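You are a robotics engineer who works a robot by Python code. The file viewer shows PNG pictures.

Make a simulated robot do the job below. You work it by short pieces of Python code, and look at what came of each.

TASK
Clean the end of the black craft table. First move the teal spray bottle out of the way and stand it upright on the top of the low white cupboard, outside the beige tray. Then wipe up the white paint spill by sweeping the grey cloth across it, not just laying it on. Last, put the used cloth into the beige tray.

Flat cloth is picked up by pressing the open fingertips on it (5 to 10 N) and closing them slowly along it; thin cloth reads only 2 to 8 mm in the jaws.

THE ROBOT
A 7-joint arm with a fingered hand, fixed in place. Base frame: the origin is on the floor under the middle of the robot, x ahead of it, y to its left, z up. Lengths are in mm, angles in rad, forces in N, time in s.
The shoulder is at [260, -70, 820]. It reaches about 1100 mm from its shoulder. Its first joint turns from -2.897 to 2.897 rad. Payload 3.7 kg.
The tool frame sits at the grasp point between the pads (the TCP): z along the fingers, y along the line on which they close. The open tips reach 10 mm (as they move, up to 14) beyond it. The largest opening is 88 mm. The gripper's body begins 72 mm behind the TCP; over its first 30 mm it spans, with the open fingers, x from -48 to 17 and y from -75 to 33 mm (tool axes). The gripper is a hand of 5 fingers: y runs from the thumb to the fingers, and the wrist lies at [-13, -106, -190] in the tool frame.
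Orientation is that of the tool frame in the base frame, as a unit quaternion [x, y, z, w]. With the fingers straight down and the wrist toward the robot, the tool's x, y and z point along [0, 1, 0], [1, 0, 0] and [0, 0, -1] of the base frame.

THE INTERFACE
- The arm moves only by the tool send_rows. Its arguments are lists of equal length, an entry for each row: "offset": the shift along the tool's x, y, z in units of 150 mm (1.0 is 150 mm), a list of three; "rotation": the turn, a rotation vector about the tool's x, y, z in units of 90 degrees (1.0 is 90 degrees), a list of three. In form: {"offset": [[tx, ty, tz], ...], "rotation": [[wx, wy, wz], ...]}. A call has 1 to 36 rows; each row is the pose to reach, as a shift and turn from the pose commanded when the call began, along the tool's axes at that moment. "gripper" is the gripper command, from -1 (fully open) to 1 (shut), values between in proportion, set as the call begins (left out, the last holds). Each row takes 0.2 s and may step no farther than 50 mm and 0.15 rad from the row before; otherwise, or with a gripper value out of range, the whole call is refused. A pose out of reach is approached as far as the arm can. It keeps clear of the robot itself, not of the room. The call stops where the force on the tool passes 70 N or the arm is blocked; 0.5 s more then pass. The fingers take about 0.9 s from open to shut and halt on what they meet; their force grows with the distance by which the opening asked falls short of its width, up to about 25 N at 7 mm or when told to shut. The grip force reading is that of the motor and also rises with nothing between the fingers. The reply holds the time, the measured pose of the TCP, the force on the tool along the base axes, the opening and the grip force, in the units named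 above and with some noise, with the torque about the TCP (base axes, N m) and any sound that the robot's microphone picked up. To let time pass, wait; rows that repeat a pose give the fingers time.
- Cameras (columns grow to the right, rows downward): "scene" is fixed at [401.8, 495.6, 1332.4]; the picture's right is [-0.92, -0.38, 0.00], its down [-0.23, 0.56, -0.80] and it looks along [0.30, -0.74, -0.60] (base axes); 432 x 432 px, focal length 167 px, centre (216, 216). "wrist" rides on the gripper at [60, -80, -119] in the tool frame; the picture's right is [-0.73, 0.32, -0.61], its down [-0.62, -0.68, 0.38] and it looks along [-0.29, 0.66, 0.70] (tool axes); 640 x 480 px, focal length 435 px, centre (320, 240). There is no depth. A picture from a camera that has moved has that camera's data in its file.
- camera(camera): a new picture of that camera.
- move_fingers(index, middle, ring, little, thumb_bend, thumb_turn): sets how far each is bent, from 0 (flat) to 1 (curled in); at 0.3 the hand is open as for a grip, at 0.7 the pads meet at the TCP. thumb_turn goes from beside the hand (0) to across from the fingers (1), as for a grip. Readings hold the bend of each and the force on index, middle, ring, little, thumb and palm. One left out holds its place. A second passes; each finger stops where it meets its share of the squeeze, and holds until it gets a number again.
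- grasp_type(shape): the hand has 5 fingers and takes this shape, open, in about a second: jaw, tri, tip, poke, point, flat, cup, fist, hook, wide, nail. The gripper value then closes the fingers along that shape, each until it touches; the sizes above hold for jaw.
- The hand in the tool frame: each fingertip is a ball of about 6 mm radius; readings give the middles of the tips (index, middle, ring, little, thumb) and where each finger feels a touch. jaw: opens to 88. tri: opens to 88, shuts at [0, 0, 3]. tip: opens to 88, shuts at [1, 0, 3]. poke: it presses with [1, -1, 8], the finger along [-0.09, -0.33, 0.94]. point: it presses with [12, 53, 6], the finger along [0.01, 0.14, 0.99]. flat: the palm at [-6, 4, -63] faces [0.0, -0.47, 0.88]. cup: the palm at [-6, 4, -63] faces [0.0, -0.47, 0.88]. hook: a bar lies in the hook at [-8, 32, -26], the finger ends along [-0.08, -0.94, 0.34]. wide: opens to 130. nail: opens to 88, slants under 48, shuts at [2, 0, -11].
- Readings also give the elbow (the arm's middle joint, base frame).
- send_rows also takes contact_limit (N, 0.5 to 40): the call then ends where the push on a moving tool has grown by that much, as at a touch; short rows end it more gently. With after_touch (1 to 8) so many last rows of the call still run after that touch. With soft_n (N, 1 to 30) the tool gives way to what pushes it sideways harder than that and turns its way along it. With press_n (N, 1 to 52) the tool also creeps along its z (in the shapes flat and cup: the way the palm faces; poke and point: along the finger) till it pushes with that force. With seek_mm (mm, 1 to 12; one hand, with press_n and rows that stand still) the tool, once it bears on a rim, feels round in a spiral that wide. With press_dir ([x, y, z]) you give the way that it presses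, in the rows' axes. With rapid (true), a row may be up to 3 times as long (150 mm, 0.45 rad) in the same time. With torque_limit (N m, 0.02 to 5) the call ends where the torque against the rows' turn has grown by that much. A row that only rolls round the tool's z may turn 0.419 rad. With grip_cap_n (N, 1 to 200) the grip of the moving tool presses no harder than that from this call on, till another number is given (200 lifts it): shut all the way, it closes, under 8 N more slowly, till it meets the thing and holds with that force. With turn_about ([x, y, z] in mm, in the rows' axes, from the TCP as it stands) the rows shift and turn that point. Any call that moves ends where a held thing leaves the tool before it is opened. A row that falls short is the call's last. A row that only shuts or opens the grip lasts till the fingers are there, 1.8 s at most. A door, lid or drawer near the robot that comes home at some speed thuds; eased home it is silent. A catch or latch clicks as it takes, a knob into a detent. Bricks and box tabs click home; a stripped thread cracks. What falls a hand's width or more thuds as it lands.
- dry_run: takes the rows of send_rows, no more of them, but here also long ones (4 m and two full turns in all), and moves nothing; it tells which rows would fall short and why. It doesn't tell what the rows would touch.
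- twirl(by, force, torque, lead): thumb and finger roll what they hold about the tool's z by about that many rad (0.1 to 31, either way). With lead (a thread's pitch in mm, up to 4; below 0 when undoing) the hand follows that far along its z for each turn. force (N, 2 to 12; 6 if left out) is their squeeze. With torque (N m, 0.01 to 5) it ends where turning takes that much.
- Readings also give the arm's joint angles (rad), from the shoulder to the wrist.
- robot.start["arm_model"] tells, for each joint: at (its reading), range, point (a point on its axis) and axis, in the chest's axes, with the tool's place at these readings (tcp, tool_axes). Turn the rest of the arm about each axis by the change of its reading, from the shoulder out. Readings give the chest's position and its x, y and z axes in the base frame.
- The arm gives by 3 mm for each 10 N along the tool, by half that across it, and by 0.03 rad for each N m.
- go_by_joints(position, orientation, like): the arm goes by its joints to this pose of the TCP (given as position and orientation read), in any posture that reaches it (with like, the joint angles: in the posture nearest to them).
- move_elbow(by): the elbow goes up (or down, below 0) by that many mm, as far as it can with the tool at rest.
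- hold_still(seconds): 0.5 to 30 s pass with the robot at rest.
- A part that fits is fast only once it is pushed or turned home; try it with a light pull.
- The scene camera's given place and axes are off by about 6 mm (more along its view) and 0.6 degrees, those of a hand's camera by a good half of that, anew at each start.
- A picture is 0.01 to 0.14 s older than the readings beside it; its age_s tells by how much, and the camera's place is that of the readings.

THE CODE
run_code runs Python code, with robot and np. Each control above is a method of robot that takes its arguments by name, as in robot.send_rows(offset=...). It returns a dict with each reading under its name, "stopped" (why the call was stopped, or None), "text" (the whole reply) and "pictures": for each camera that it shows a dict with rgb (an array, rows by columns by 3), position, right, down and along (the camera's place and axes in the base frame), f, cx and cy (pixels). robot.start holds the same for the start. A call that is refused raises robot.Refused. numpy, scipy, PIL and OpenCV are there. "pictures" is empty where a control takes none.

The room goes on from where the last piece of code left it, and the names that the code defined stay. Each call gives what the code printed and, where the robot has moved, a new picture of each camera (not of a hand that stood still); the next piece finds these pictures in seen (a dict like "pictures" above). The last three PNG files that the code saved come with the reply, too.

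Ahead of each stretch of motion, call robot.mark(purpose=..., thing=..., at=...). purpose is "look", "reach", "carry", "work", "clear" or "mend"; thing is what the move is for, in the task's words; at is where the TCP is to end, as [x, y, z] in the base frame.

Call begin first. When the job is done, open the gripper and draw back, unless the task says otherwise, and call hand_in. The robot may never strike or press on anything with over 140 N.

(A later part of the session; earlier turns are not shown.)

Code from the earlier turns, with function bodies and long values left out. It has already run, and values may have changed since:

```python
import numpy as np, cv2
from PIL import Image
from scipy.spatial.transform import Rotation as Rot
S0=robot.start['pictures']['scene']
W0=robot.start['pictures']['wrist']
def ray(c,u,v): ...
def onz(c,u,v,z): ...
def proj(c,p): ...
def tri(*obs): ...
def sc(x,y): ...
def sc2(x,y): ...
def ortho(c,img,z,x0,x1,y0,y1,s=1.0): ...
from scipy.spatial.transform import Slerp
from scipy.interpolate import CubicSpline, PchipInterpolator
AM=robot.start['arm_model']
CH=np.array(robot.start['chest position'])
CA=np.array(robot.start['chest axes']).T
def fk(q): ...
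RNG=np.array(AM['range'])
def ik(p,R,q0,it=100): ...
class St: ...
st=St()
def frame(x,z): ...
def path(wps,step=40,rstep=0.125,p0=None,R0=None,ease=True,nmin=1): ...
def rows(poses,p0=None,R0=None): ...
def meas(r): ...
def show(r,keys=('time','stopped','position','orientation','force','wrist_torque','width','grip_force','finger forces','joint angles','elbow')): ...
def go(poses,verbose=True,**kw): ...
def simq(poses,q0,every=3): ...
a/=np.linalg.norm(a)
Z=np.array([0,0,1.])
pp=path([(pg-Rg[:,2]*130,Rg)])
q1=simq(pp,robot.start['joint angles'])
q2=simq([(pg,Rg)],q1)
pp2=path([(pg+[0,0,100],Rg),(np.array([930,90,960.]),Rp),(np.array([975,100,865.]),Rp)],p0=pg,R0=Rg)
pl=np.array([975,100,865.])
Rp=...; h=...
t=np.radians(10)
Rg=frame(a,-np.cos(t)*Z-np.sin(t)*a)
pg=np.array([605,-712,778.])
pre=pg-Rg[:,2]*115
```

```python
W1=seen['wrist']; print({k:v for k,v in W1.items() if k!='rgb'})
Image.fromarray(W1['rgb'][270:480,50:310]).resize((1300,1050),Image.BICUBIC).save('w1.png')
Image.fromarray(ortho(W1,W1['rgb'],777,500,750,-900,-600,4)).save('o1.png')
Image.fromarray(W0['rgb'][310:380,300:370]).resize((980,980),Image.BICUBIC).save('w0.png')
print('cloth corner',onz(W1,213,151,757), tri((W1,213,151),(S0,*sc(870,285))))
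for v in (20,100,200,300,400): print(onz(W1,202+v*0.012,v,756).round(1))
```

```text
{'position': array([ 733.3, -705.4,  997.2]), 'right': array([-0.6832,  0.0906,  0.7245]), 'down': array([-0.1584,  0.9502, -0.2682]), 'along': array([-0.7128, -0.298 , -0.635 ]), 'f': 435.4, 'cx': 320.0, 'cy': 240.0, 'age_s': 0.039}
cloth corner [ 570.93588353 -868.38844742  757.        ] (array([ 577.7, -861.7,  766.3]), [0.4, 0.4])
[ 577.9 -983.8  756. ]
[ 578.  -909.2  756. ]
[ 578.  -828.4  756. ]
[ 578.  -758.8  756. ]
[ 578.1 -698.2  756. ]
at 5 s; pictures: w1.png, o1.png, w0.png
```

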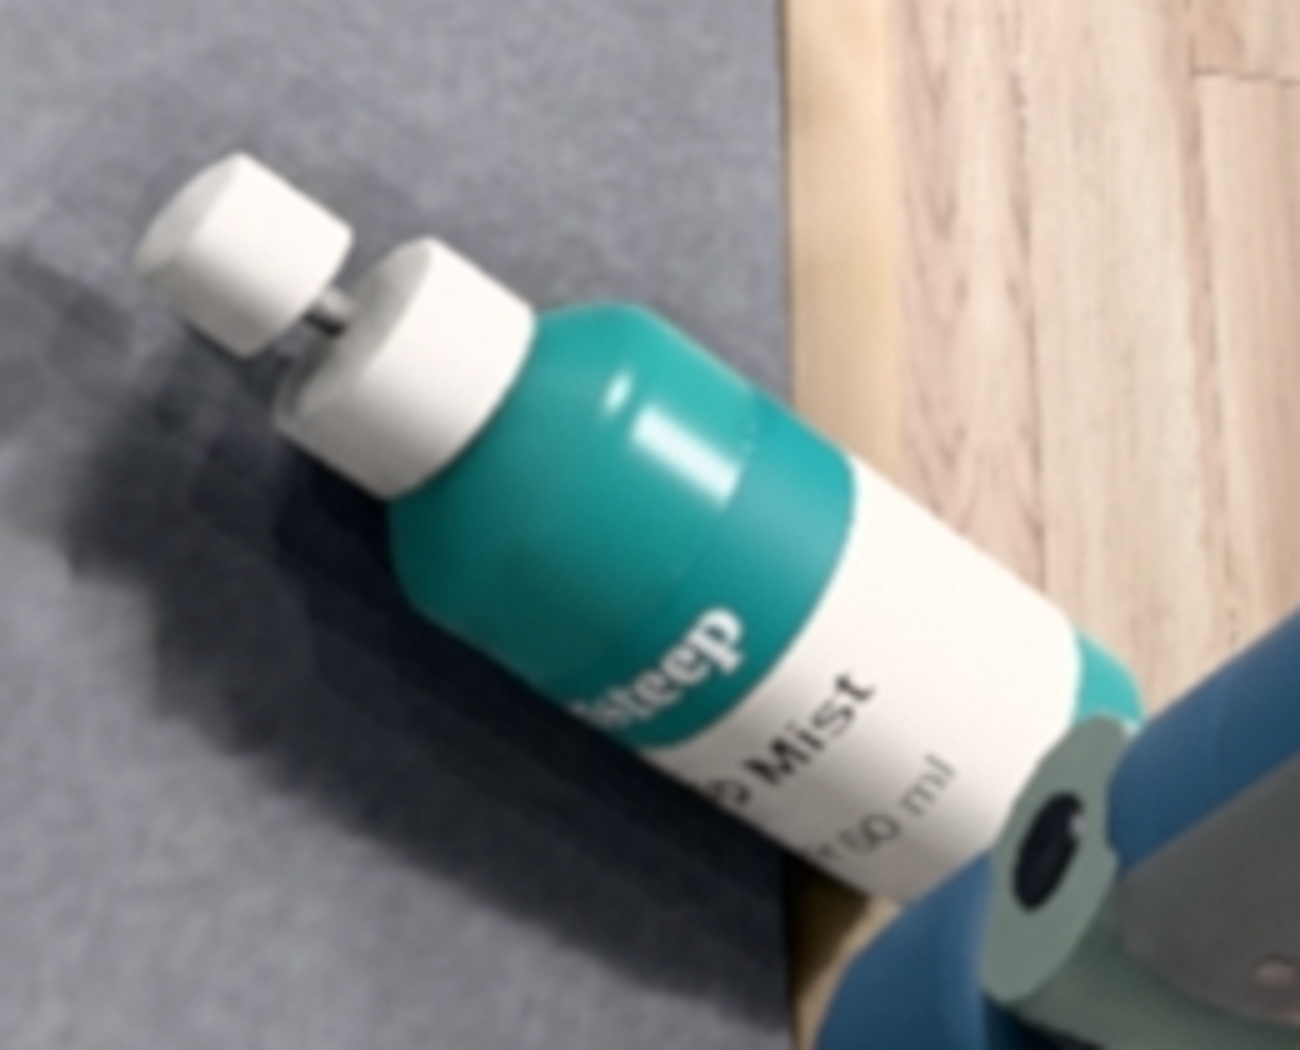

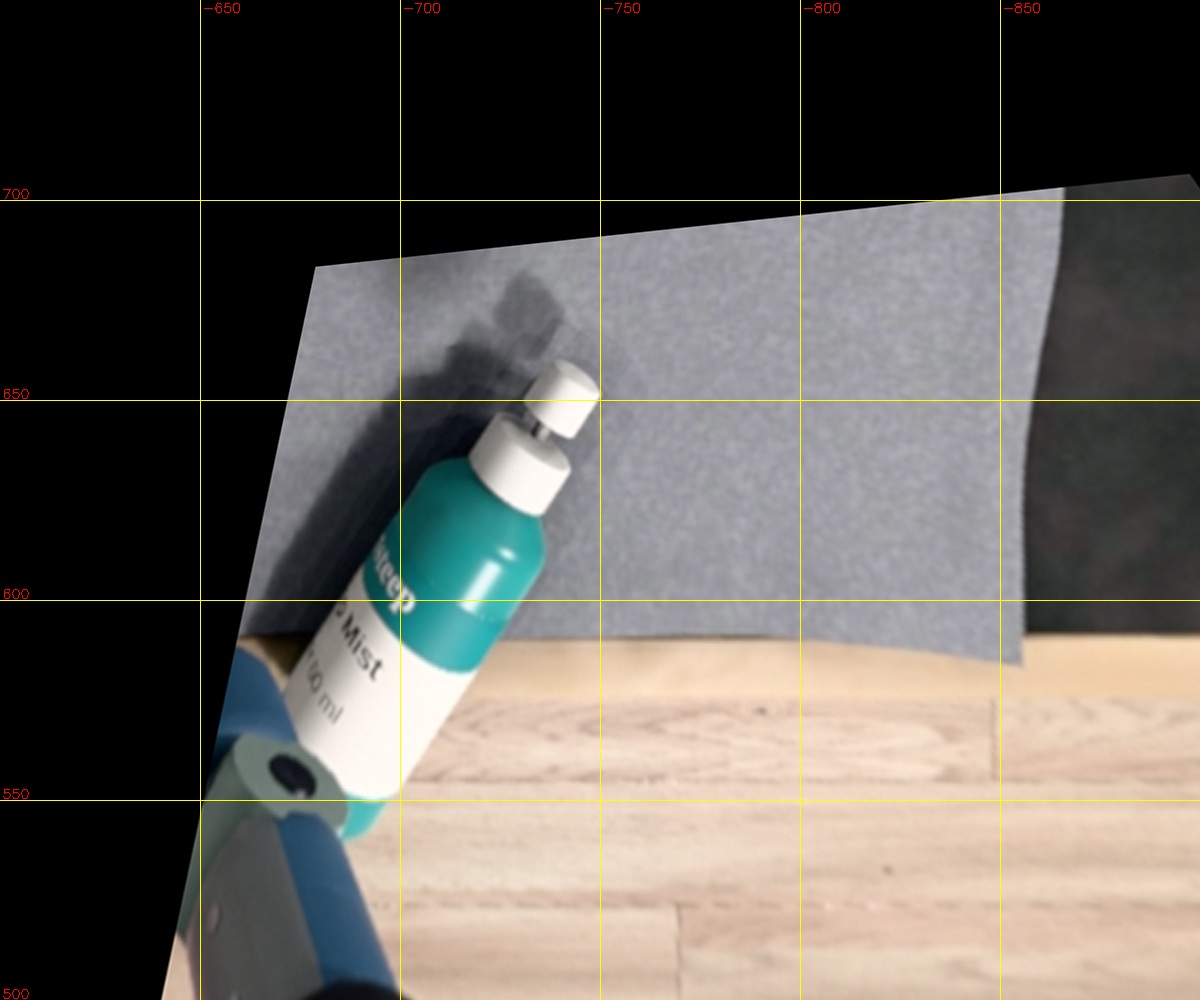

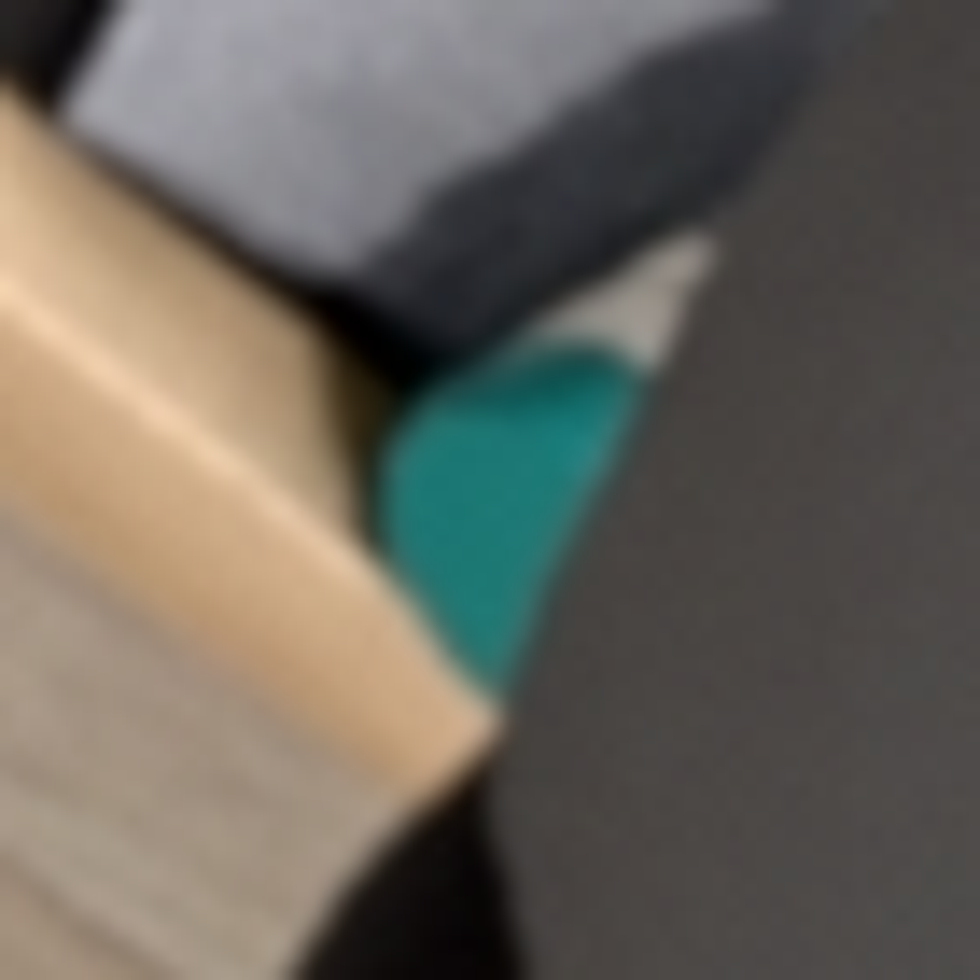

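```python
from scipy.optimize import least_squares
def w1(x,y): return (50+x/5,270+y/5)
up=[(665,320),(760,390),(850,453),(960,535),(1070,620)]; lo=[(425,608),(540,680),(640,747),(790,838),(885,895)]
def axis_dist(c,u,v,p,d):
    o,e=ray(c,u,v); n=np.cross(e,d); n/=np.linalg.norm(n); return (o-p)@n
for zt in (756,759):
    def res(x):
        d=np.array([np.cos(x[1]),np.sin(x[1]),0]); p=np.array([600,x[0],zt+x[2]])
        return [abs(axis_dist(W1,*w1(*q),p,d))-x[2] for q in up+lo]
    s_=least_squares(res,[-705,-0.6,20]); x=s_.x; print(zt,x,np.degrees(x[1]),np.round(s_.fun,2))
    d=np.array([np.cos(x[1]),np.sin(x[1]),0]); p=np.array([600,x[0],zt+x[2]])
    def along(c,u,v):
        o,e=ray(c,u,v); A=np.stack([d,-e],1); s,*_=np.linalg.lstsq(A,o-p,rcond=None); return round(s[0],1),round(float(np.linalg.norm(A@s-(o-p))),1)
    print('top',along(W1,*w1(188,208)),'shoulder',along(W1,*w1(645,305)),along(W1,*w1(410,595)),'label end',along(W1,*w1(1075,625)),'base',along(W1,*w1(1135,680)), 'base W0',along(W0,300+525/14,310+530/14))
```

```text
756 [-7.08751805e+02 -5.80182939e-01  1.79792304e+01] -33.24203376181086 [-0.11 -0.09  0.21  0.16 -0.16 -0.11 -0.09  0.27  0.06 -0.13]
top (np.float64(66.0), 0.4) shoulder (np.float64(23.6), 17.9) (np.float64(24.6), 17.6) label end (np.float64(-44.8), 17.7) base (np.float64(-56.6), 16.7) base W0 (np.float64(-44.1), 0.1)
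759 [-7.07623439e+02 -5.80182939e-01  1.77556081e+01] -33.242033750460784 [-0.11 -0.09  0.21  0.16 -0.16 -0.11 -0.09  0.27  0.06 -0.13]
top (np.float64(67.1), 0.4) shoulder (np.float64(25.3), 17.7) (np.float64(26.3), 17.4) label end (np.float64(-42.2), 17.5) base (np.float64(-54.0), 16.5) base W0 (np.float64(-46.0), 0.6)
at 5 s; pictures: none, as the robot has not moved
```

```python
a=np.array([np.cos(np.radians(-33.2)),np.sin(np.radians(-33.2)),0])
Rg=frame(a,-np.cos(t)*Z-np.sin(t)*a)
pg=np.array([601,-709,778.])
robot.mark(purpose='reach',thing='teal spray bottle',at=pg.tolist())
r=go(path([(pg-Rg[:,2]*45,Rg),(pg,Rg)],step=25),gripper=-0.7)
if not r['stopped'] and abs(r['force'][2])<4:
    r=go([(pg,Rg)]*2,gripper=1,grip_cap_n=18)
```

```text
time: 6.8
position: [599.7, -709.0, 778.7]
orientation: [0.954, -0.285, -0.086, -0.026]
force: [-0.1, -0.7, -0.1]
wrist_torque: [0.01, 0.03, 0.02]
width: 75.0
grip_force: 0.0
shape: jaw
bend: [0.36, 0.36, 0.36, 0.36, 0.35, 0.98]
finger forces: [0.1, 0.1, 0.0, 0.1, 0.0, 0.0]
fingertips: [[5.3, 43.7, 2.8], [-9.4, 43.1, 3.0], [-22.4, 44.2, -0.1], [-35.7, 44.2, -14.5], [0.3, -44.3, 3.2]]
joint angles: [0.843, 0.686, -0.141, 1.456, -0.684, 1.021, 1.517]
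elbow: [476.3, -322.8, 1153.3]
joints allow a turn about the tool's z of: [1.396, -3.491]
chest position: [260.6, -1.2, 819.2]
chest axes: [[1.0, 0.0, -0.0011], [0.0, 1.0, 0.0014], [0.0011, -0.0014, 1.0]]
time: 9.3
position: [599.8, -709.1, 778.8]
orientation: [0.954, -0.285, -0.085, -0.026]
force: [-0.1, -0.8, 0.6]
mean force: [-0.01, -0.06, -0.04]
wrist_torque: [0.02, -0.02, 0.0]
width: 25.5
grip_force: 17.4
shape: jaw
bend: [0.6, 0.6, 0.6, 0.65, 0.55, 1.0]
finger forces: [8.6, 4.6, 2.8, 0.0, 15.1, 0.0]
fingertips: [[5.5, 16.7, 3.7], [-9.5, 17.8, 2.9], [-24.4, 17.1, -0.1], [-35.7, 13.2, -10.0], [0.6, -22.4, 1.9]]
touch: [[4.0, 14.0, 1.5], [-8.3, 13.7, 2.1], [-23.1, 13.8, 1.3], -, [0.9, -19.2, 2.0]]
joint angles: [0.843, 0.686, -0.141, 1.454, -0.684, 1.021, 1.515]
elbow: [476.3, -322.8, 1153.3]
joints allow a turn about the tool's z of: [1.396, -3.491]
chest position: [260.6, -1.3, 819.2]
chest axes: [[1.0, 0.0, -0.0011], [0.0, 1.0, 0.0014], [0.0011, -0.0014, 1.0]]
at 9 s; pictures: scene, wrist
```

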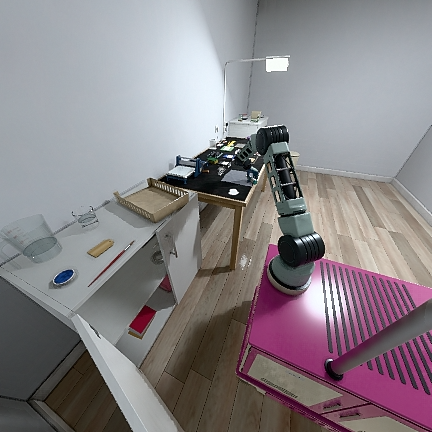

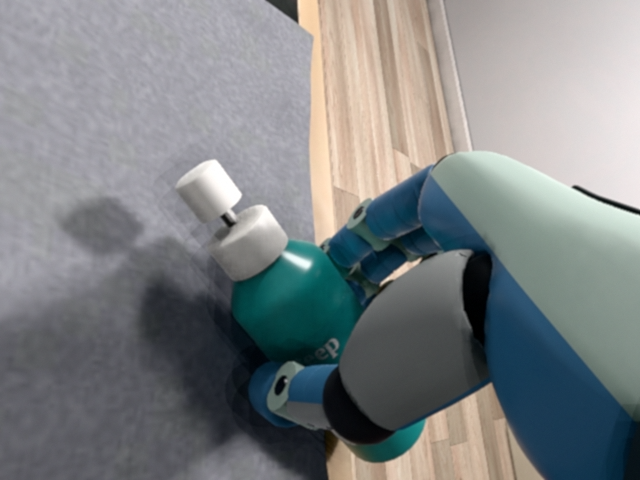

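```python
W2=seen['wrist']; P2,R2=meas(st.last)
def drawcyl(c,p,d,img=None,segs=((-53,18),(25,18),(33,11.5),(46,11.5),(52,8),(66,8))):
    img=(c['rgb'] if img is None else img); img=cv2.resize(img,None,fx=2,fy=2,interpolation=cv2.INTER_CUBIC)
    u=np.cross(d,[0.3,0.2,0.9]);u/=np.linalg.norm(u);v=np.cross(d,u)
    for s,rr in segs:
        pts=np.array([proj(c,p+d*s+rr*(np.cos(k)*u+np.sin(k)*v))*2 for k in np.linspace(0,2*np.pi,50)])
        cv2.polylines(img,[pts.round().astype(np.int32)],True,(255,0,0),1)
    return img
Image.fromarray(drawcyl(W2,np.array([600,-708,775.]),a)).save('w2.png')
pl=np.array([975,100,860.])
hd=np.radians(40); h=np.array([np.cos(hd),np.sin(hd),0]); Rp=frame(Z,np.cos(t)*h-np.sin(t)*Z)
qg=np.array(st.last['joint angles'])
pA=pg+[0,0,130]; qA,_=ik(pA,Rg,qg)
pB=pl+[-10,-10,90]; qB,e=ik(pB,Rp,[0.1,0.5,0.2,2,0.4,-0.8,1.0]); print(qA.round(2),qB.round(2),e)
jp=[fk(qA+(qB-qA)*s)[:2] for s in np.linspace(0,1,25)[1:]]
for p_,R_ in jp[::2]: print(p_.round(),R_[:,0].round(2),R_[:,2].round(2))
pp=path([(pA,Rg)])+jp+[(pl,Rp)]
print(len(pp),robot.dry_run(**rows(pp))['text'])
pp2=path([(pA,Rg),(pB,Rp),(pl,Rp)])
print(len(pp2),robot.dry_run(**rows(pp2))['text'])
```

```text
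[ 0.86  0.59 -0.12  1.3  -0.64  1.22  1.35] [ 0.04  0.36  0.33  2.05  0.36 -0.74  1.11] 1.980379420740198e-06
[ 644. -690.  896.] [ 0.88 -0.46 -0.12] [-0.08  0.09 -0.99]
[ 726. -641.  877.] [ 0.95 -0.3   0.01] [ 0.05  0.11 -0.99]
[ 802. -581.  865.] [ 0.98 -0.15  0.15] [ 0.18  0.15 -0.97]
[ 869. -511.  859.] [ 0.95 -0.02  0.3 ] [ 0.29  0.21 -0.93]
[ 925. -435.  859.] [0.9  0.08 0.43] [ 0.4   0.28 -0.87]
[ 968. -355.  864.] [0.81 0.15 0.56] [ 0.49  0.35 -0.8 ]
[ 999. -274.  874.] [0.71 0.19 0.68] [ 0.56  0.42 -0.71]
[1016. -195.  887.] [0.6  0.21 0.77] [ 0.62  0.49 -0.61]
[1022. -120.  901.] [0.49 0.2  0.85] [ 0.66  0.55 -0.51]
[1017.  -51.  916.] [0.38 0.18 0.91] [ 0.7   0.59 -0.41]
[1003.   11.  930.] [0.28 0.16 0.95] [ 0.72  0.62 -0.31]
[979.  66. 944.] [0.18 0.13 0.98] [ 0.74  0.63 -0.22]
30 every row is in reach
fingertips at the last pose, as now bent (base frame): [[989.0, 90.0, 864.0], [988.0, 87.0, 851.0], [983.0, 85.0, 836.0], [971.0, 80.0, 826.0], [963.0, 118.0, 861.0]]
31 every row is in reach
fingertips at the last pose, as now bent (base frame): [[989.0, 90.0, 864.0], [988.0, 87.0, 851.0], [983.0, 85.0, 836.0], [971.0, 80.0, 826.0], [963.0, 118.0, 861.0]]
at 9 s; pictures: scene, wrist, w2.png
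```

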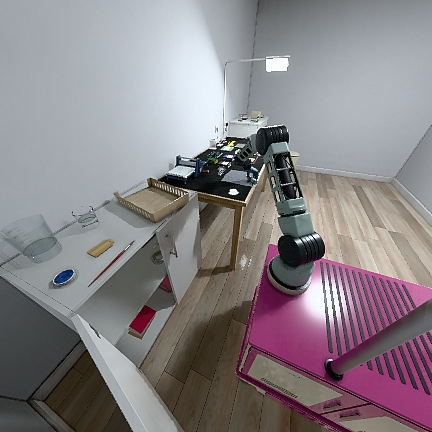

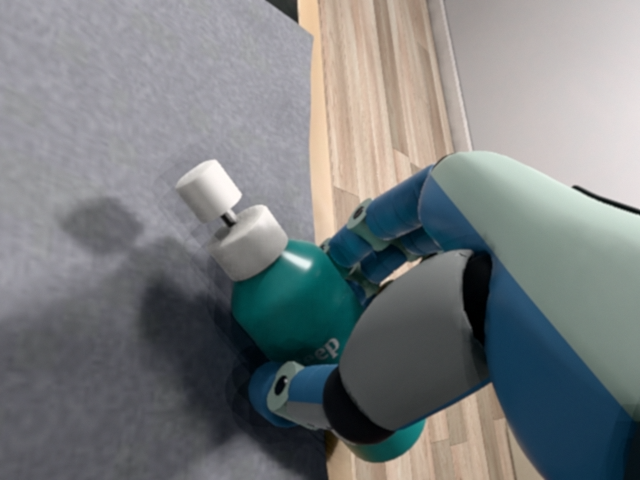

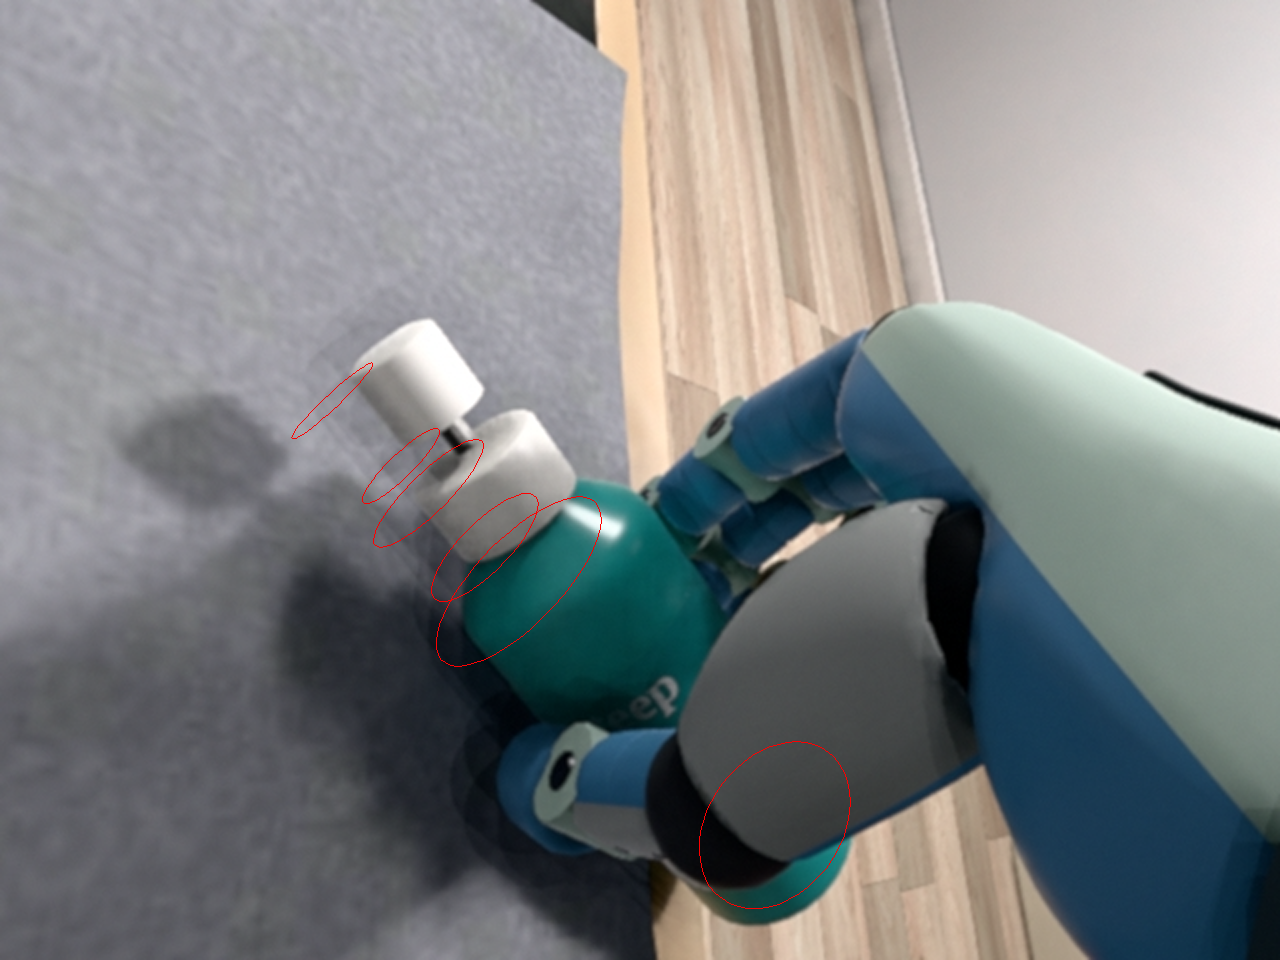

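```python
Image.fromarray(W2['rgb'][150:370,160:380]).resize((1100,1100),Image.BICUBIC).save('w2a.png')
Image.fromarray(W2['rgb'][390:480,320:440]).resize((960,720),Image.BICUBIC).save('w2b.png')
```

```text
at 9 s; pictures: w2a.png, w2b.png
```

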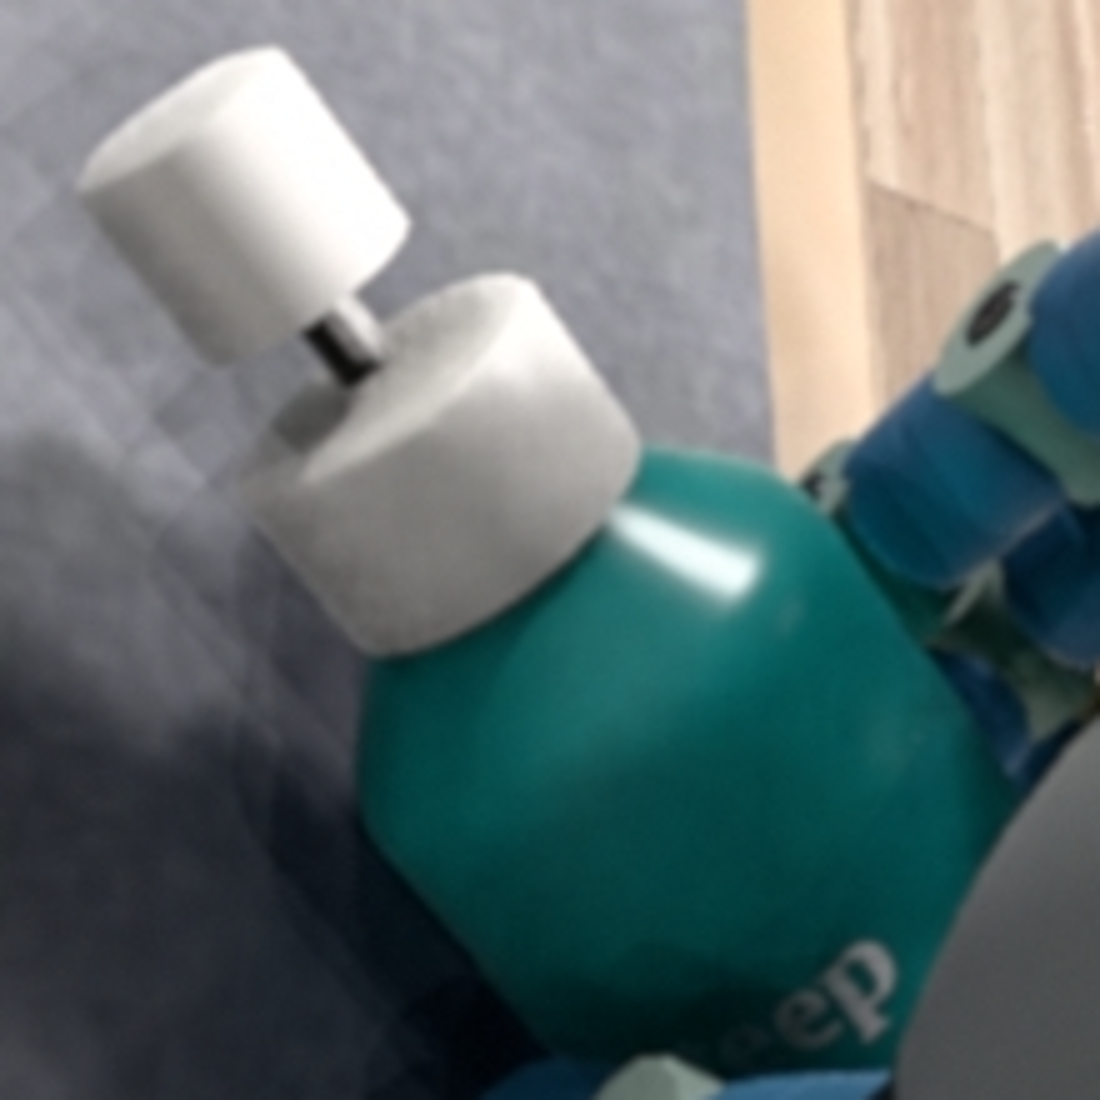

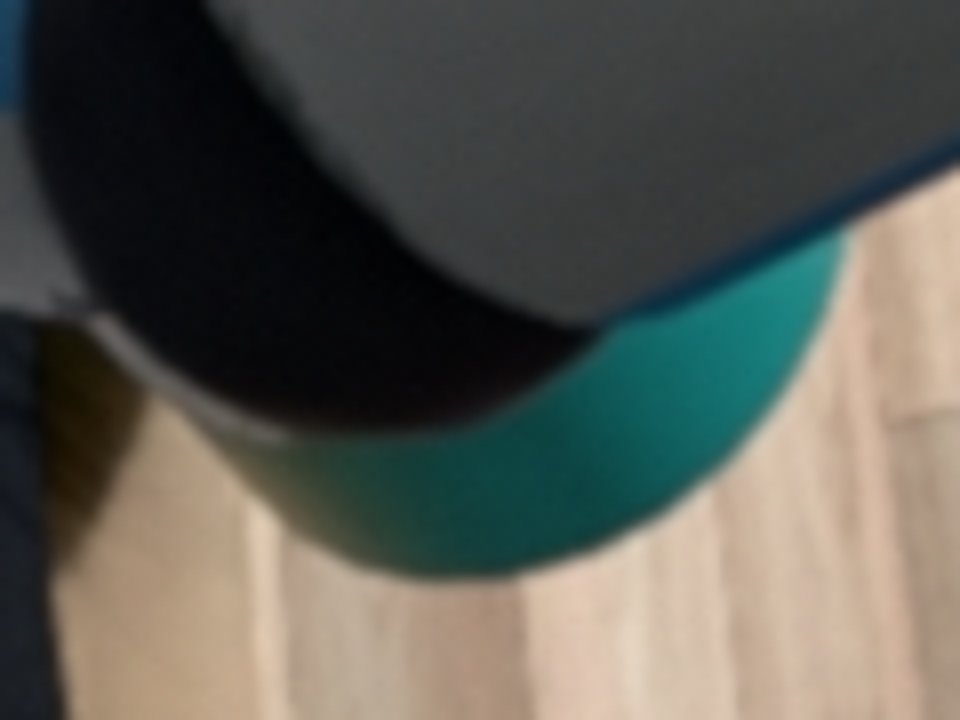

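```python
def w2a(x,y): return (160+x/5,150+y/5)
def w2b(x,y): return (320+x/8,390+y/8)
def ringdist(c,uv,p,d,s,rr):
    u=np.cross(d,[0.3,0.2,0.9]);u/=np.linalg.norm(u);v=np.cross(d,u)
    k=np.linspace(0,2*np.pi,721)[:,None]; P=p+d*s+rr*(np.cos(k)*u+np.sin(k)*v)-c['position']
    z=P@c['along']; Q=np.stack([c['cx']+c['f']*(P@c['right'])/z,c['cy']+c['f']*(P@c['down'])/z],1)
    return cv2.pointPolygonTest((Q-uv).astype(np.float32)*100,(0.,0.),True)/100
def side(c,uv,p,d,rr):
    o,e=ray(c,*uv); return (abs(axis_dist(c,*uv,p,d))-rr)*c['f']/np.linalg.norm(p-o)
O1=dict(body=[w1(*q) for q in up+lo],head=[w1(*q) for q in [(295,190),(185,312)]],collar=[w1(*q) for q in [(485,275),(330,460)]],
 htop=[w1(*q) for q in [(185,190),(145,240),(205,215),(228,157)]],hbot=[w1(*q) for q in [(345,258),(305,312),(265,346)]],
 ctop=[w1(*q) for q in [(400,244),(370,267),(290,385),(395,325),(340,390)]],cbot=[w1(*q) for q in [(525,345),(480,420),(420,482)]],base=[w1(1140,695)])
O2=dict(body=[w2a(*q) for q in [(830,520),(935,665),(1005,780),(390,860),(460,950),(530,1040)]]+[w2b(200,432)],head=[w2a(*q) for q in [(310,90),(385,190),(110,235),(185,330)]],collar=[w2a(*q) for q in [(560,320),(620,405),(270,535),(340,622)]],
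 htop=[w2a(*q) for q in [(250,48),(170,90),(110,140),(130,172),(205,122)]],hbot=[w2a(*q) for q in [(395,252),(330,308),(260,352)]],
 ctop=[w2a(*q) for q in [(490,275),(440,291),(395,320),(340,465),(430,410),(490,345)]],cbot=[w2a(*q) for q in [(620,505),(550,577),(470,630),(400,655)]],base=[w2b(*q) for q in [(838,270),(790,385),(700,487),(600,547),(470,579),(360,565)]])
def resid(c,O,p,d,sh):
    rb,rc,rh,sb,c0,c1,h0,h1=sh; out=[]
    for k,rr in (('body',rb),('collar',rc),('head',rh)): out+=[side(c,q,p,d,rr) for q in O.get(k,[])]
    for k,s,rr in (('htop',h1,rh),('hbot',h0,rh),('ctop',c1,rc),('cbot',c0,rc),('base',sb,rb-0.5)): out+=[ringdist(c,np.array(q),p,d,s,rr) for q in O.get(k,[])]
    return out
def toolpose(x):
    d=np.array([1,x[3],x[4]]);d/=np.linalg.norm(d); return x[:3],d
def res(x):
    sh=x[:8]; d1=np.array([np.cos(x[9]),np.sin(x[9]),0]); p1=np.array([600,x[8],757.5+sh[0]])
    pt,dt=toolpose(x[10:])
    return resid(W1,O1,p1,d1,sh)+resid(W2,O2,P2+R2@pt,R2@dt,sh)
s_=least_squares(res,[18,11.5,8,-53,33,46,52,66,-708,-0.58,0,-2,2,0,0],diff_step=None,x_scale=[1]*9+[.02,1,1,1,.02,.02],jac=lambda x: np.array([(np.array(res(x+np.eye(15)[i]*hh))-np.array(res(x-np.eye(15)[i]*hh)))/(2*hh) for i,hh in enumerate([.05]*9+[.001,.05,.05,.05,.001,.001])]).T)
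x=s_.x; print(x.round(3),np.std(s_.fun)); SH=x[:8]
pt,dt=toolpose(x[10:]); print('tool',pt,dt,'base frame',P2+R2@pt,R2@dt)
J=s_.jac; print(np.sqrt(np.diag(np.linalg.inv(J.T@J)))*np.std(s_.fun))
Image.fromarray(drawcyl(W2,P2+R2@pt,R2@dt,segs=((SH[3],SH[0]),(25,SH[0]),(SH[4],SH[1]),(SH[5],SH[1]),(SH[6],SH[2]),(SH[7],SH[2])))).save('w2.png')
```

```text
[ 1.7886e+01  1.0823e+01  7.1460e+00 -5.1962e+01  3.4184e+01  4.6690e+01
  5.3623e+01  6.6302e+01 -7.0816e+02 -5.7900e-01  9.0000e-02 -2.1320e+00
 -3.3810e+00  8.8000e-02 -2.6500e-01] 0.5745400274648751
tool [ 0.08981264 -2.13169072 -3.38093836] [ 0.96304101  0.08494633 -0.25560935] base frame [ 601.54198506 -707.69800699  782.11403372] [ 0.78364208 -0.61592477  0.08088114]
[0.06968025 0.09603742 0.0946307  0.48388073 0.14038899 0.12081417
 0.13734163 0.14026167 0.12101445 0.00271237 0.15318782 0.27284346
 0.37030171 0.00350325 0.004536  ]
at 9 s; pictures: w2.png
```

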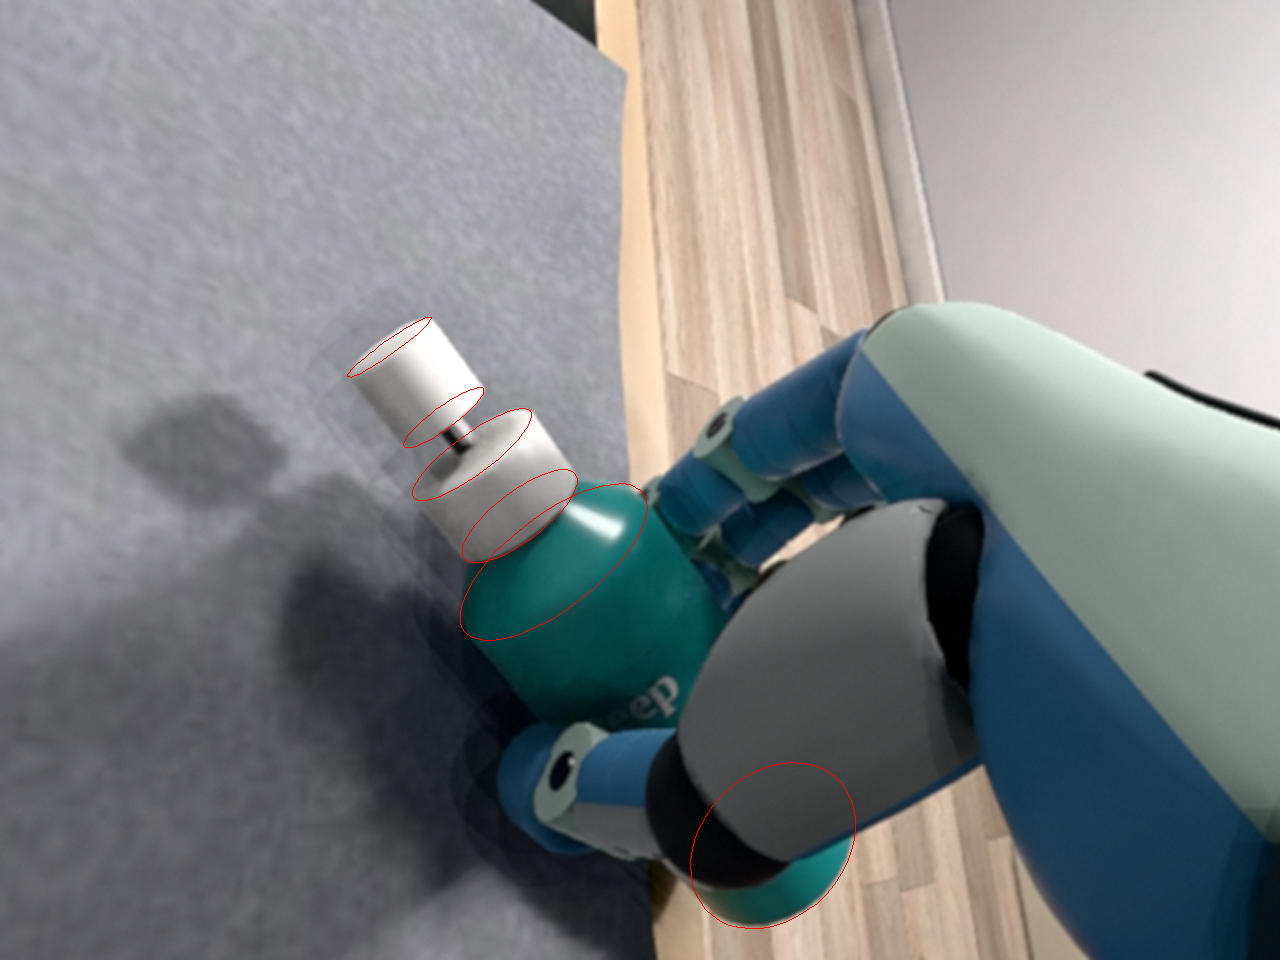

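```python
def height_at(c,u,v,xy):
    o,e=ray(c,u,v); s=((np.array(xy)-o[:2])@e[:2])/(e[:2]@e[:2]); return (o+e*s).round()
print('tray tops',height_at(S0,*sc2(920,262),(931,14)),height_at(S0,*sc2(1128,135),(870,-212)),height_at(S0,*sc2(895,48),(1213,-287)))
def upright(dt,hd):
    h=np.array([np.cos(hd),np.sin(hd),0])
    return frame(Z,h)@frame(dt,[0,0,1]).T
Rp=upright(dt,np.radians(40)); print(Rp@dt,Rp.round(2))
pB=np.array([972,98,905.])
qB,e=ik(pB,Rp,qB); print(qB.round(2),e)
pA=pg+[0,0,70]
pos=[p for p,_ in path([(pA,Rg),(np.array([660,-600,940.]),Rg),(np.array([800,-280,975.]),Rg),(np.array([940,55,960.]),Rg),(pB,Rg)],step=40)]
n=len(pos); print(n)
qA,_=ik(pA,Rg,qg)
def ik_pos(p,q):
    q=q.copy()
    for _ in range(30):
        P=fk(q)[0]; J=np.array([(fk(q+np.eye(7)[i]*1e-5)[0]-P)/1e-5 for i in (0,1,3)]).T
        q[[0,1,3]]+=np.linalg.solve(J,p-P)
        if np.linalg.norm(p-P)<0.01: break
    return q
pp=[];qs=[];q=qA.copy()
for i,p_ in enumerate(pos):
    if i<2: pp.append((p_,Rg)); continue
    s=(i-1)/(n-2); 
    for j in (2,4,5,6): q[j]=qA[j]+(qB[j]-qA[j])*s
    q=ik_pos(p_,q); pp.append((p_,fk(q)[1])); qs.append(q.copy())
pp[-1]=(pB,Rp)
prev=(st.p,st.R)
for (p_,R_) in pp:
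    print(p_.round(),(R_@dt).round(2),round(np.linalg.norm(p_-prev[0]),1),round(Rot.from_matrix(R_@prev[1].T).magnitude(),3)); prev=(p_,R_)
print(robot.dry_run(**rows(pp))['text'])
```

```text
tray tops [928.  11. 854.] [ 866. -215.  866.] [1207. -293.  862.]
[-0.19580812 -0.16430252  0.96678015] [[-0.06  0.64  0.77]
 [ 0.07 -0.76  0.64]
 [ 1.    0.09  0.  ]]
[ 0.04  0.52  0.35  2.08  0.23 -1.1   1.21] 4.96281974488077e-06
27
[ 601. -709.  798.] [ 0.78 -0.61  0.08] 19.7 0.0
[ 601. -709.  837.] [ 0.78 -0.61  0.08] 39.5 0.0
[ 606. -700.  874.] [ 0.79 -0.58  0.19] 38.4 0.118
[ 620. -675.  901.] [ 0.81 -0.52  0.28] 39.3 0.122
[ 636. -645.  921.] [ 0.81 -0.46  0.37] 39.4 0.117
[ 653. -613.  936.] [ 0.8  -0.4   0.44] 39.4 0.113
[ 671. -578.  945.] [ 0.79 -0.33  0.51] 39.4 0.107
[ 687. -543.  952.] [ 0.77 -0.28  0.58] 39.5 0.104
[ 703. -508.  958.] [ 0.74 -0.22  0.64] 39.5 0.102
[ 719. -472.  963.] [ 0.7  -0.16  0.69] 39.5 0.1
[ 734. -436.  967.] [ 0.66 -0.11  0.74] 39.5 0.098
[ 750. -400.  970.] [ 0.61 -0.07  0.79] 39.5 0.096
[ 765. -363.  973.] [ 0.56 -0.03  0.83] 39.5 0.095
[ 780. -327.  974.] [0.5  0.01 0.87] 39.5 0.093
[ 796. -291.  975.] [0.44 0.04 0.9 ] 39.5 0.091
[ 811. -254.  975.] [0.38 0.06 0.92] 39.5 0.088
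[ 825. -217.  975.] [0.32 0.07 0.95] 39.5 0.086
[ 839. -181.  974.] [0.25 0.07 0.96] 39.5 0.084
[ 853. -144.  973.] [0.19 0.07 0.98] 39.5 0.082
[ 867. -107.  972.] [0.13 0.06 0.99] 39.5 0.08
[882. -70. 971.] [0.07 0.04 1.  ] 39.5 0.078
[896. -33. 969.] [0.01 0.02 1.  ] 39.5 0.076
[912.   3. 966.] [-0.04 -0.02  1.  ] 39.5 0.074
[930.  38. 962.] [-0.1  -0.06  0.99] 39.5 0.073
[949.  69. 951.] [-0.14 -0.1   0.98] 38.5 0.065
[965.  89. 921.] [-0.16 -0.14  0.98] 39.4 0.043
[972.  98. 905.] [-0.2  -0.16  0.97] 19.7 0.053
every row is in reach
fingertips at the last pose, as now bent (base frame): [[985.0, 88.0, 911.0], [987.0, 86.0, 898.0], [985.0, 84.0, 882.0], [975.0, 79.0, 870.0], [960.0, 116.0, 904.0]]
at 9 s; pictures: scene, wrist
```

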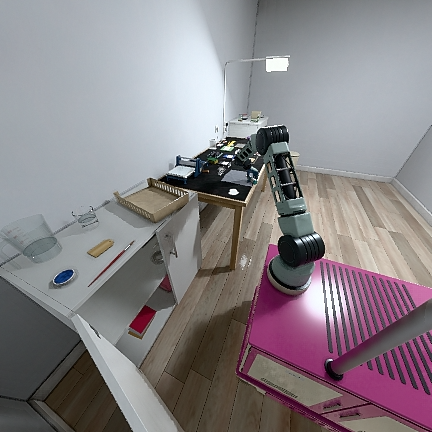

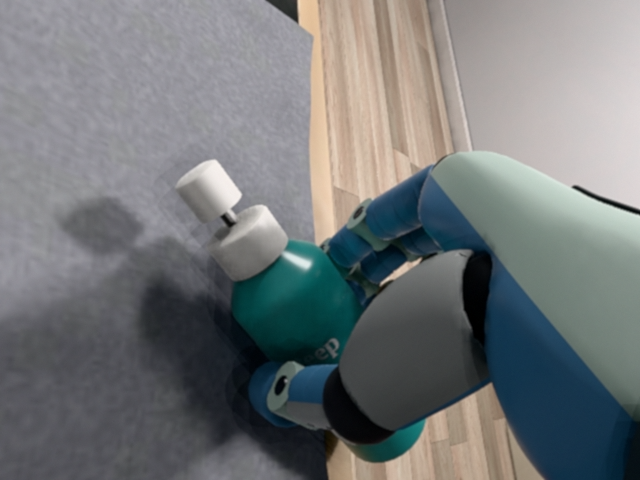

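```python
def framex(x,z):
    x=np.array(x,float); x/=np.linalg.norm(x); z=np.array(z,float); z=z-x*(z@x); z/=np.linalg.norm(z)
    return np.stack([x,np.cross(z,x),z],1)
def upright(dt,hd):
    h=np.array([np.cos(hd),np.sin(hd),0])
    return framex(Z,h)@framex(dt,[0,0,1]).T
Rp=upright(dt,np.radians(40)); print(Rp@dt,Rp.round(2))
qB,e=ik(pB,Rp,qB); print(qB.round(2),e,fk(qB)[2].round())
pp=[];qs=[];q=qA.copy()
for i,p_ in enumerate(pos):
    if i<2: pp.append((p_,Rg)); continue
    s=(i-1)/(n-2); 
    for j in (2,4,5,6): q[j]=qA[j]+(qB[j]-qA[j])*s
    q=ik_pos(p_,q); pp.append((p_,fk(q)[1])); qs.append(q.copy())
pp[-1]=(pB,Rp)
prev=(st.p,st.R)
for (p_,R_) in pp:
    print(p_.round(),(R_@dt).round(2),round(np.linalg.norm(p_-prev[0]),1),round(Rot.from_matrix(R_@prev[1].T).magnitude(),3)); prev=(p_,R_)
print(robot.dry_run(**rows(pp))['text'])
```

```text
[8.38370058e-18 4.88383166e-17 1.00000000e+00] [[ 0.14  0.66  0.74]
 [ 0.23 -0.75  0.62]
 [ 0.96  0.08 -0.26]]
[ 0.01  0.43  0.31  2.06  0.34 -0.8   1.01] 1.526366185234177e-06 [[ 260.  -70.  660.]
 [ 260.  -70.  820.]
 [ 318.  -70.  947.]
 [ 490.  -59. 1227.]
 [ 599.  -18. 1150.]
 [ 760.   56.  932.]
 [ 829.   60.  922.]]
[ 601. -709.  798.] [ 0.78 -0.61  0.08] 19.7 0.0
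[ 601. -709.  837.] [ 0.78 -0.61  0.08] 39.5 0.0
[ 606. -700.  874.] [ 0.79 -0.58  0.18] 38.4 0.11
[ 620. -675.  901.] [ 0.81 -0.53  0.26] 39.3 0.114
[ 636. -645.  921.] [ 0.82 -0.47  0.34] 39.4 0.11
[ 653. -613.  936.] [ 0.82 -0.41  0.41] 39.4 0.106
[ 671. -578.  945.] [ 0.81 -0.35  0.47] 39.4 0.101
[ 687. -543.  952.] [ 0.8  -0.29  0.53] 39.5 0.098
[ 703. -508.  958.] [ 0.78 -0.23  0.58] 39.5 0.096
[ 719. -472.  963.] [ 0.75 -0.18  0.64] 39.5 0.095
[ 734. -436.  967.] [ 0.72 -0.13  0.69] 39.5 0.093
[ 750. -400.  970.] [ 0.68 -0.08  0.73] 39.5 0.091
[ 765. -363.  973.] [ 0.63 -0.03  0.77] 39.5 0.089
[ 780. -327.  974.] [0.59 0.01 0.81] 39.5 0.087
[ 796. -291.  975.] [0.54 0.04 0.84] 39.5 0.085
[ 811. -254.  975.] [0.49 0.07 0.87] 39.5 0.082
[ 825. -217.  975.] [0.43 0.09 0.9 ] 39.5 0.08
[ 839. -181.  974.] [0.38 0.11 0.92] 39.5 0.078
[ 853. -144.  973.] [0.32 0.12 0.94] 39.5 0.075
[ 867. -107.  972.] [0.27 0.12 0.96] 39.5 0.072
[882. -70. 971.] [0.22 0.12 0.97] 39.5 0.069
[896. -33. 969.] [0.16 0.11 0.98] 39.5 0.065
[912.   3. 966.] [0.11 0.09 0.99] 39.5 0.062
[930.  38. 962.] [0.06 0.07 1.  ] 39.5 0.059
[949.  69. 951.] [0.03 0.04 1.  ] 38.5 0.048
[965.  89. 921.] [0.02 0.02 1.  ] 39.4 0.026
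[972.  98. 905.] [0. 0. 1.] 19.7 0.038
every row is in reach
fingertips at the last pose, as now bent (base frame): [[986.0, 89.0, 910.0], [985.0, 85.0, 897.0], [980.0, 80.0, 883.0], [968.0, 74.0, 874.0], [959.0, 116.0, 903.0]]
at 9 s; pictures: scene, wrist
```

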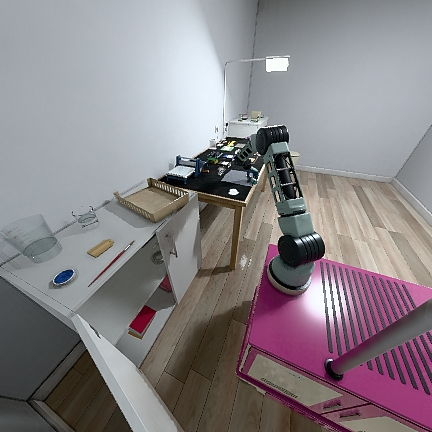

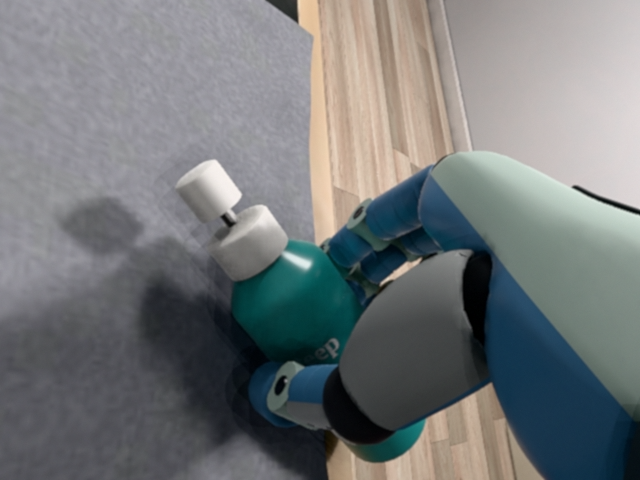

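```python
Rp=upright(dt,np.radians(22)); pB=np.array([985,115,905.])
qB,e=ik(pB,Rp,qB); print(qB.round(2),e)
pos=[p for p,_ in path([(pA,Rg),(np.array([660,-600,940.]),Rg),(np.array([800,-280,975.]),Rg),(np.array([948,70,960.]),Rg),(pB,Rg)],step=40)]; n=len(pos)
pp=[];q=qA.copy()
for i,p_ in enumerate(pos):
    if i<2: pp.append((p_,Rg)); continue
    s=(i-1)/(n-2); s=1-(1-s)**1.2
    for j in (2,4,5,6): q[j]=qA[j]+(qB[j]-qA[j])*s
    q=ik_pos(p_,q); pp.append((p_,fk(q)[1]))
pp[-1]=(pB,Rp)
print(max(Rot.from_matrix(pp[i+1][1]@pp[i][1].T).magnitude() for i in range(n-1)))
d_=robot.dry_run(**rows(pp))['text']; print(d_)
if d_.startswith('every row'):
    robot.mark(purpose='carry',thing='teal spray bottle',at=[985,115,852])
    r=go(pp)
```

```text
[-0.2   0.48  0.24  1.95  0.88 -0.97  0.72] 3.3107715021475304e-07
0.1364334082836367
every row is in reach
fingertips at the last pose, as now bent (base frame): [[996.0, 102.0, 910.0], [993.0, 98.0, 897.0], [987.0, 96.0, 883.0], [974.0, 93.0, 874.0], [979.0, 136.0, 904.0]]
time: 11.7
position: [694.3, -528.4, 954.4]
orientation: [0.963, -0.083, 0.243, -0.076]
force: [-1.0, 1.6, -0.4]
wrist_torque: [-0.03, 0.0, 0.03]
width: 0.8
grip_force: 0.7
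shape: jaw
bend: [0.68, 0.69, 0.67, 0.7, 0.69, 1.0]
finger forces: [0.1, 0.0, 0.0, 0.1, 0.0, 0.0]
fingertips: [[5.7, 7.1, 4.1], [-9.6, 7.0, 3.6], [-23.3, 9.2, -0.1], [-35.2, 7.2, -9.6], [0.6, -7.4, 2.0]]
joint angles: [0.916, 0.159, 0.103, 1.854, -0.267, 0.522, 1.274]
elbow: [330.8, -158.2, 1275.1]
joints allow a turn about the tool's z of: [2.443, -0.349]
chest position: [260.5, -0.7, 819.2]
chest axes: [[1.0, 0.0005, -0.001], [-0.0005, 1.0, 0.0009], [0.001, -0.0009, 1.0]]
heard: thud
stopped in row 10: the held thing left the tool; the commanded pose is now the measured one
at 12 s; pictures: scene, wrist
```

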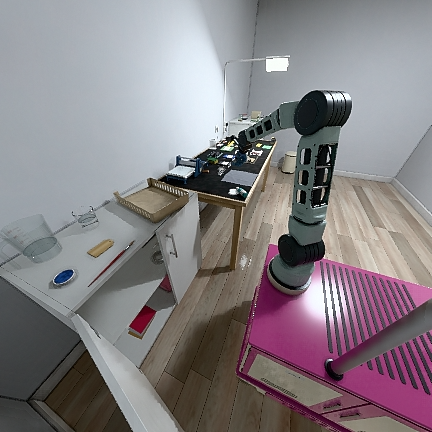

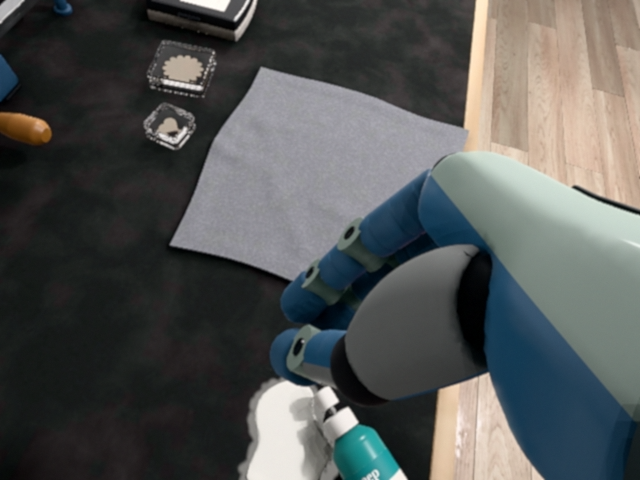

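```python
W3a=seen['wrist']; S3=seen['scene']
W3=robot.camera(camera='wrist')['pictures']['wrist']
print(np.abs(W3['rgb'].astype(int)-W3a['rgb'])[380:480,300:420].mean())
acc=[robot.camera(camera='scene')['pictures']['scene']['rgb'].astype(float) for i in range(6)]
sa3=np.mean(acc,0).astype(np.uint8)
Image.fromarray(sa3[160:210,215:275]).resize((1200,1000),Image.BICUBIC).save('s_crop.png')
Image.fromarray(W3['rgb'][360:480,230:470]).resize((1440,720),Image.BICUBIC).save('w3.png')
Image.fromarray(ortho(W3,W3['rgb'],756,520,1000,-950,-400,2)).save('o1.png')
print({k:v for k,v in W3.items() if k!='rgb'})
```

```text
17.276166666666665
{'position': array([ 698.1, -476.7, 1101.4]), 'right': array([-0.9629, -0.2313,  0.1389]), 'down': array([-0.2698,  0.8286, -0.4906]), 'along': array([-0.0016, -0.5099, -0.8602]), 'f': 435.4, 'cx': 320.0, 'cy': 240.0, 'age_s': 0.038}
at 12 s; pictures: s_crop.png, w3.png, o1.png
```

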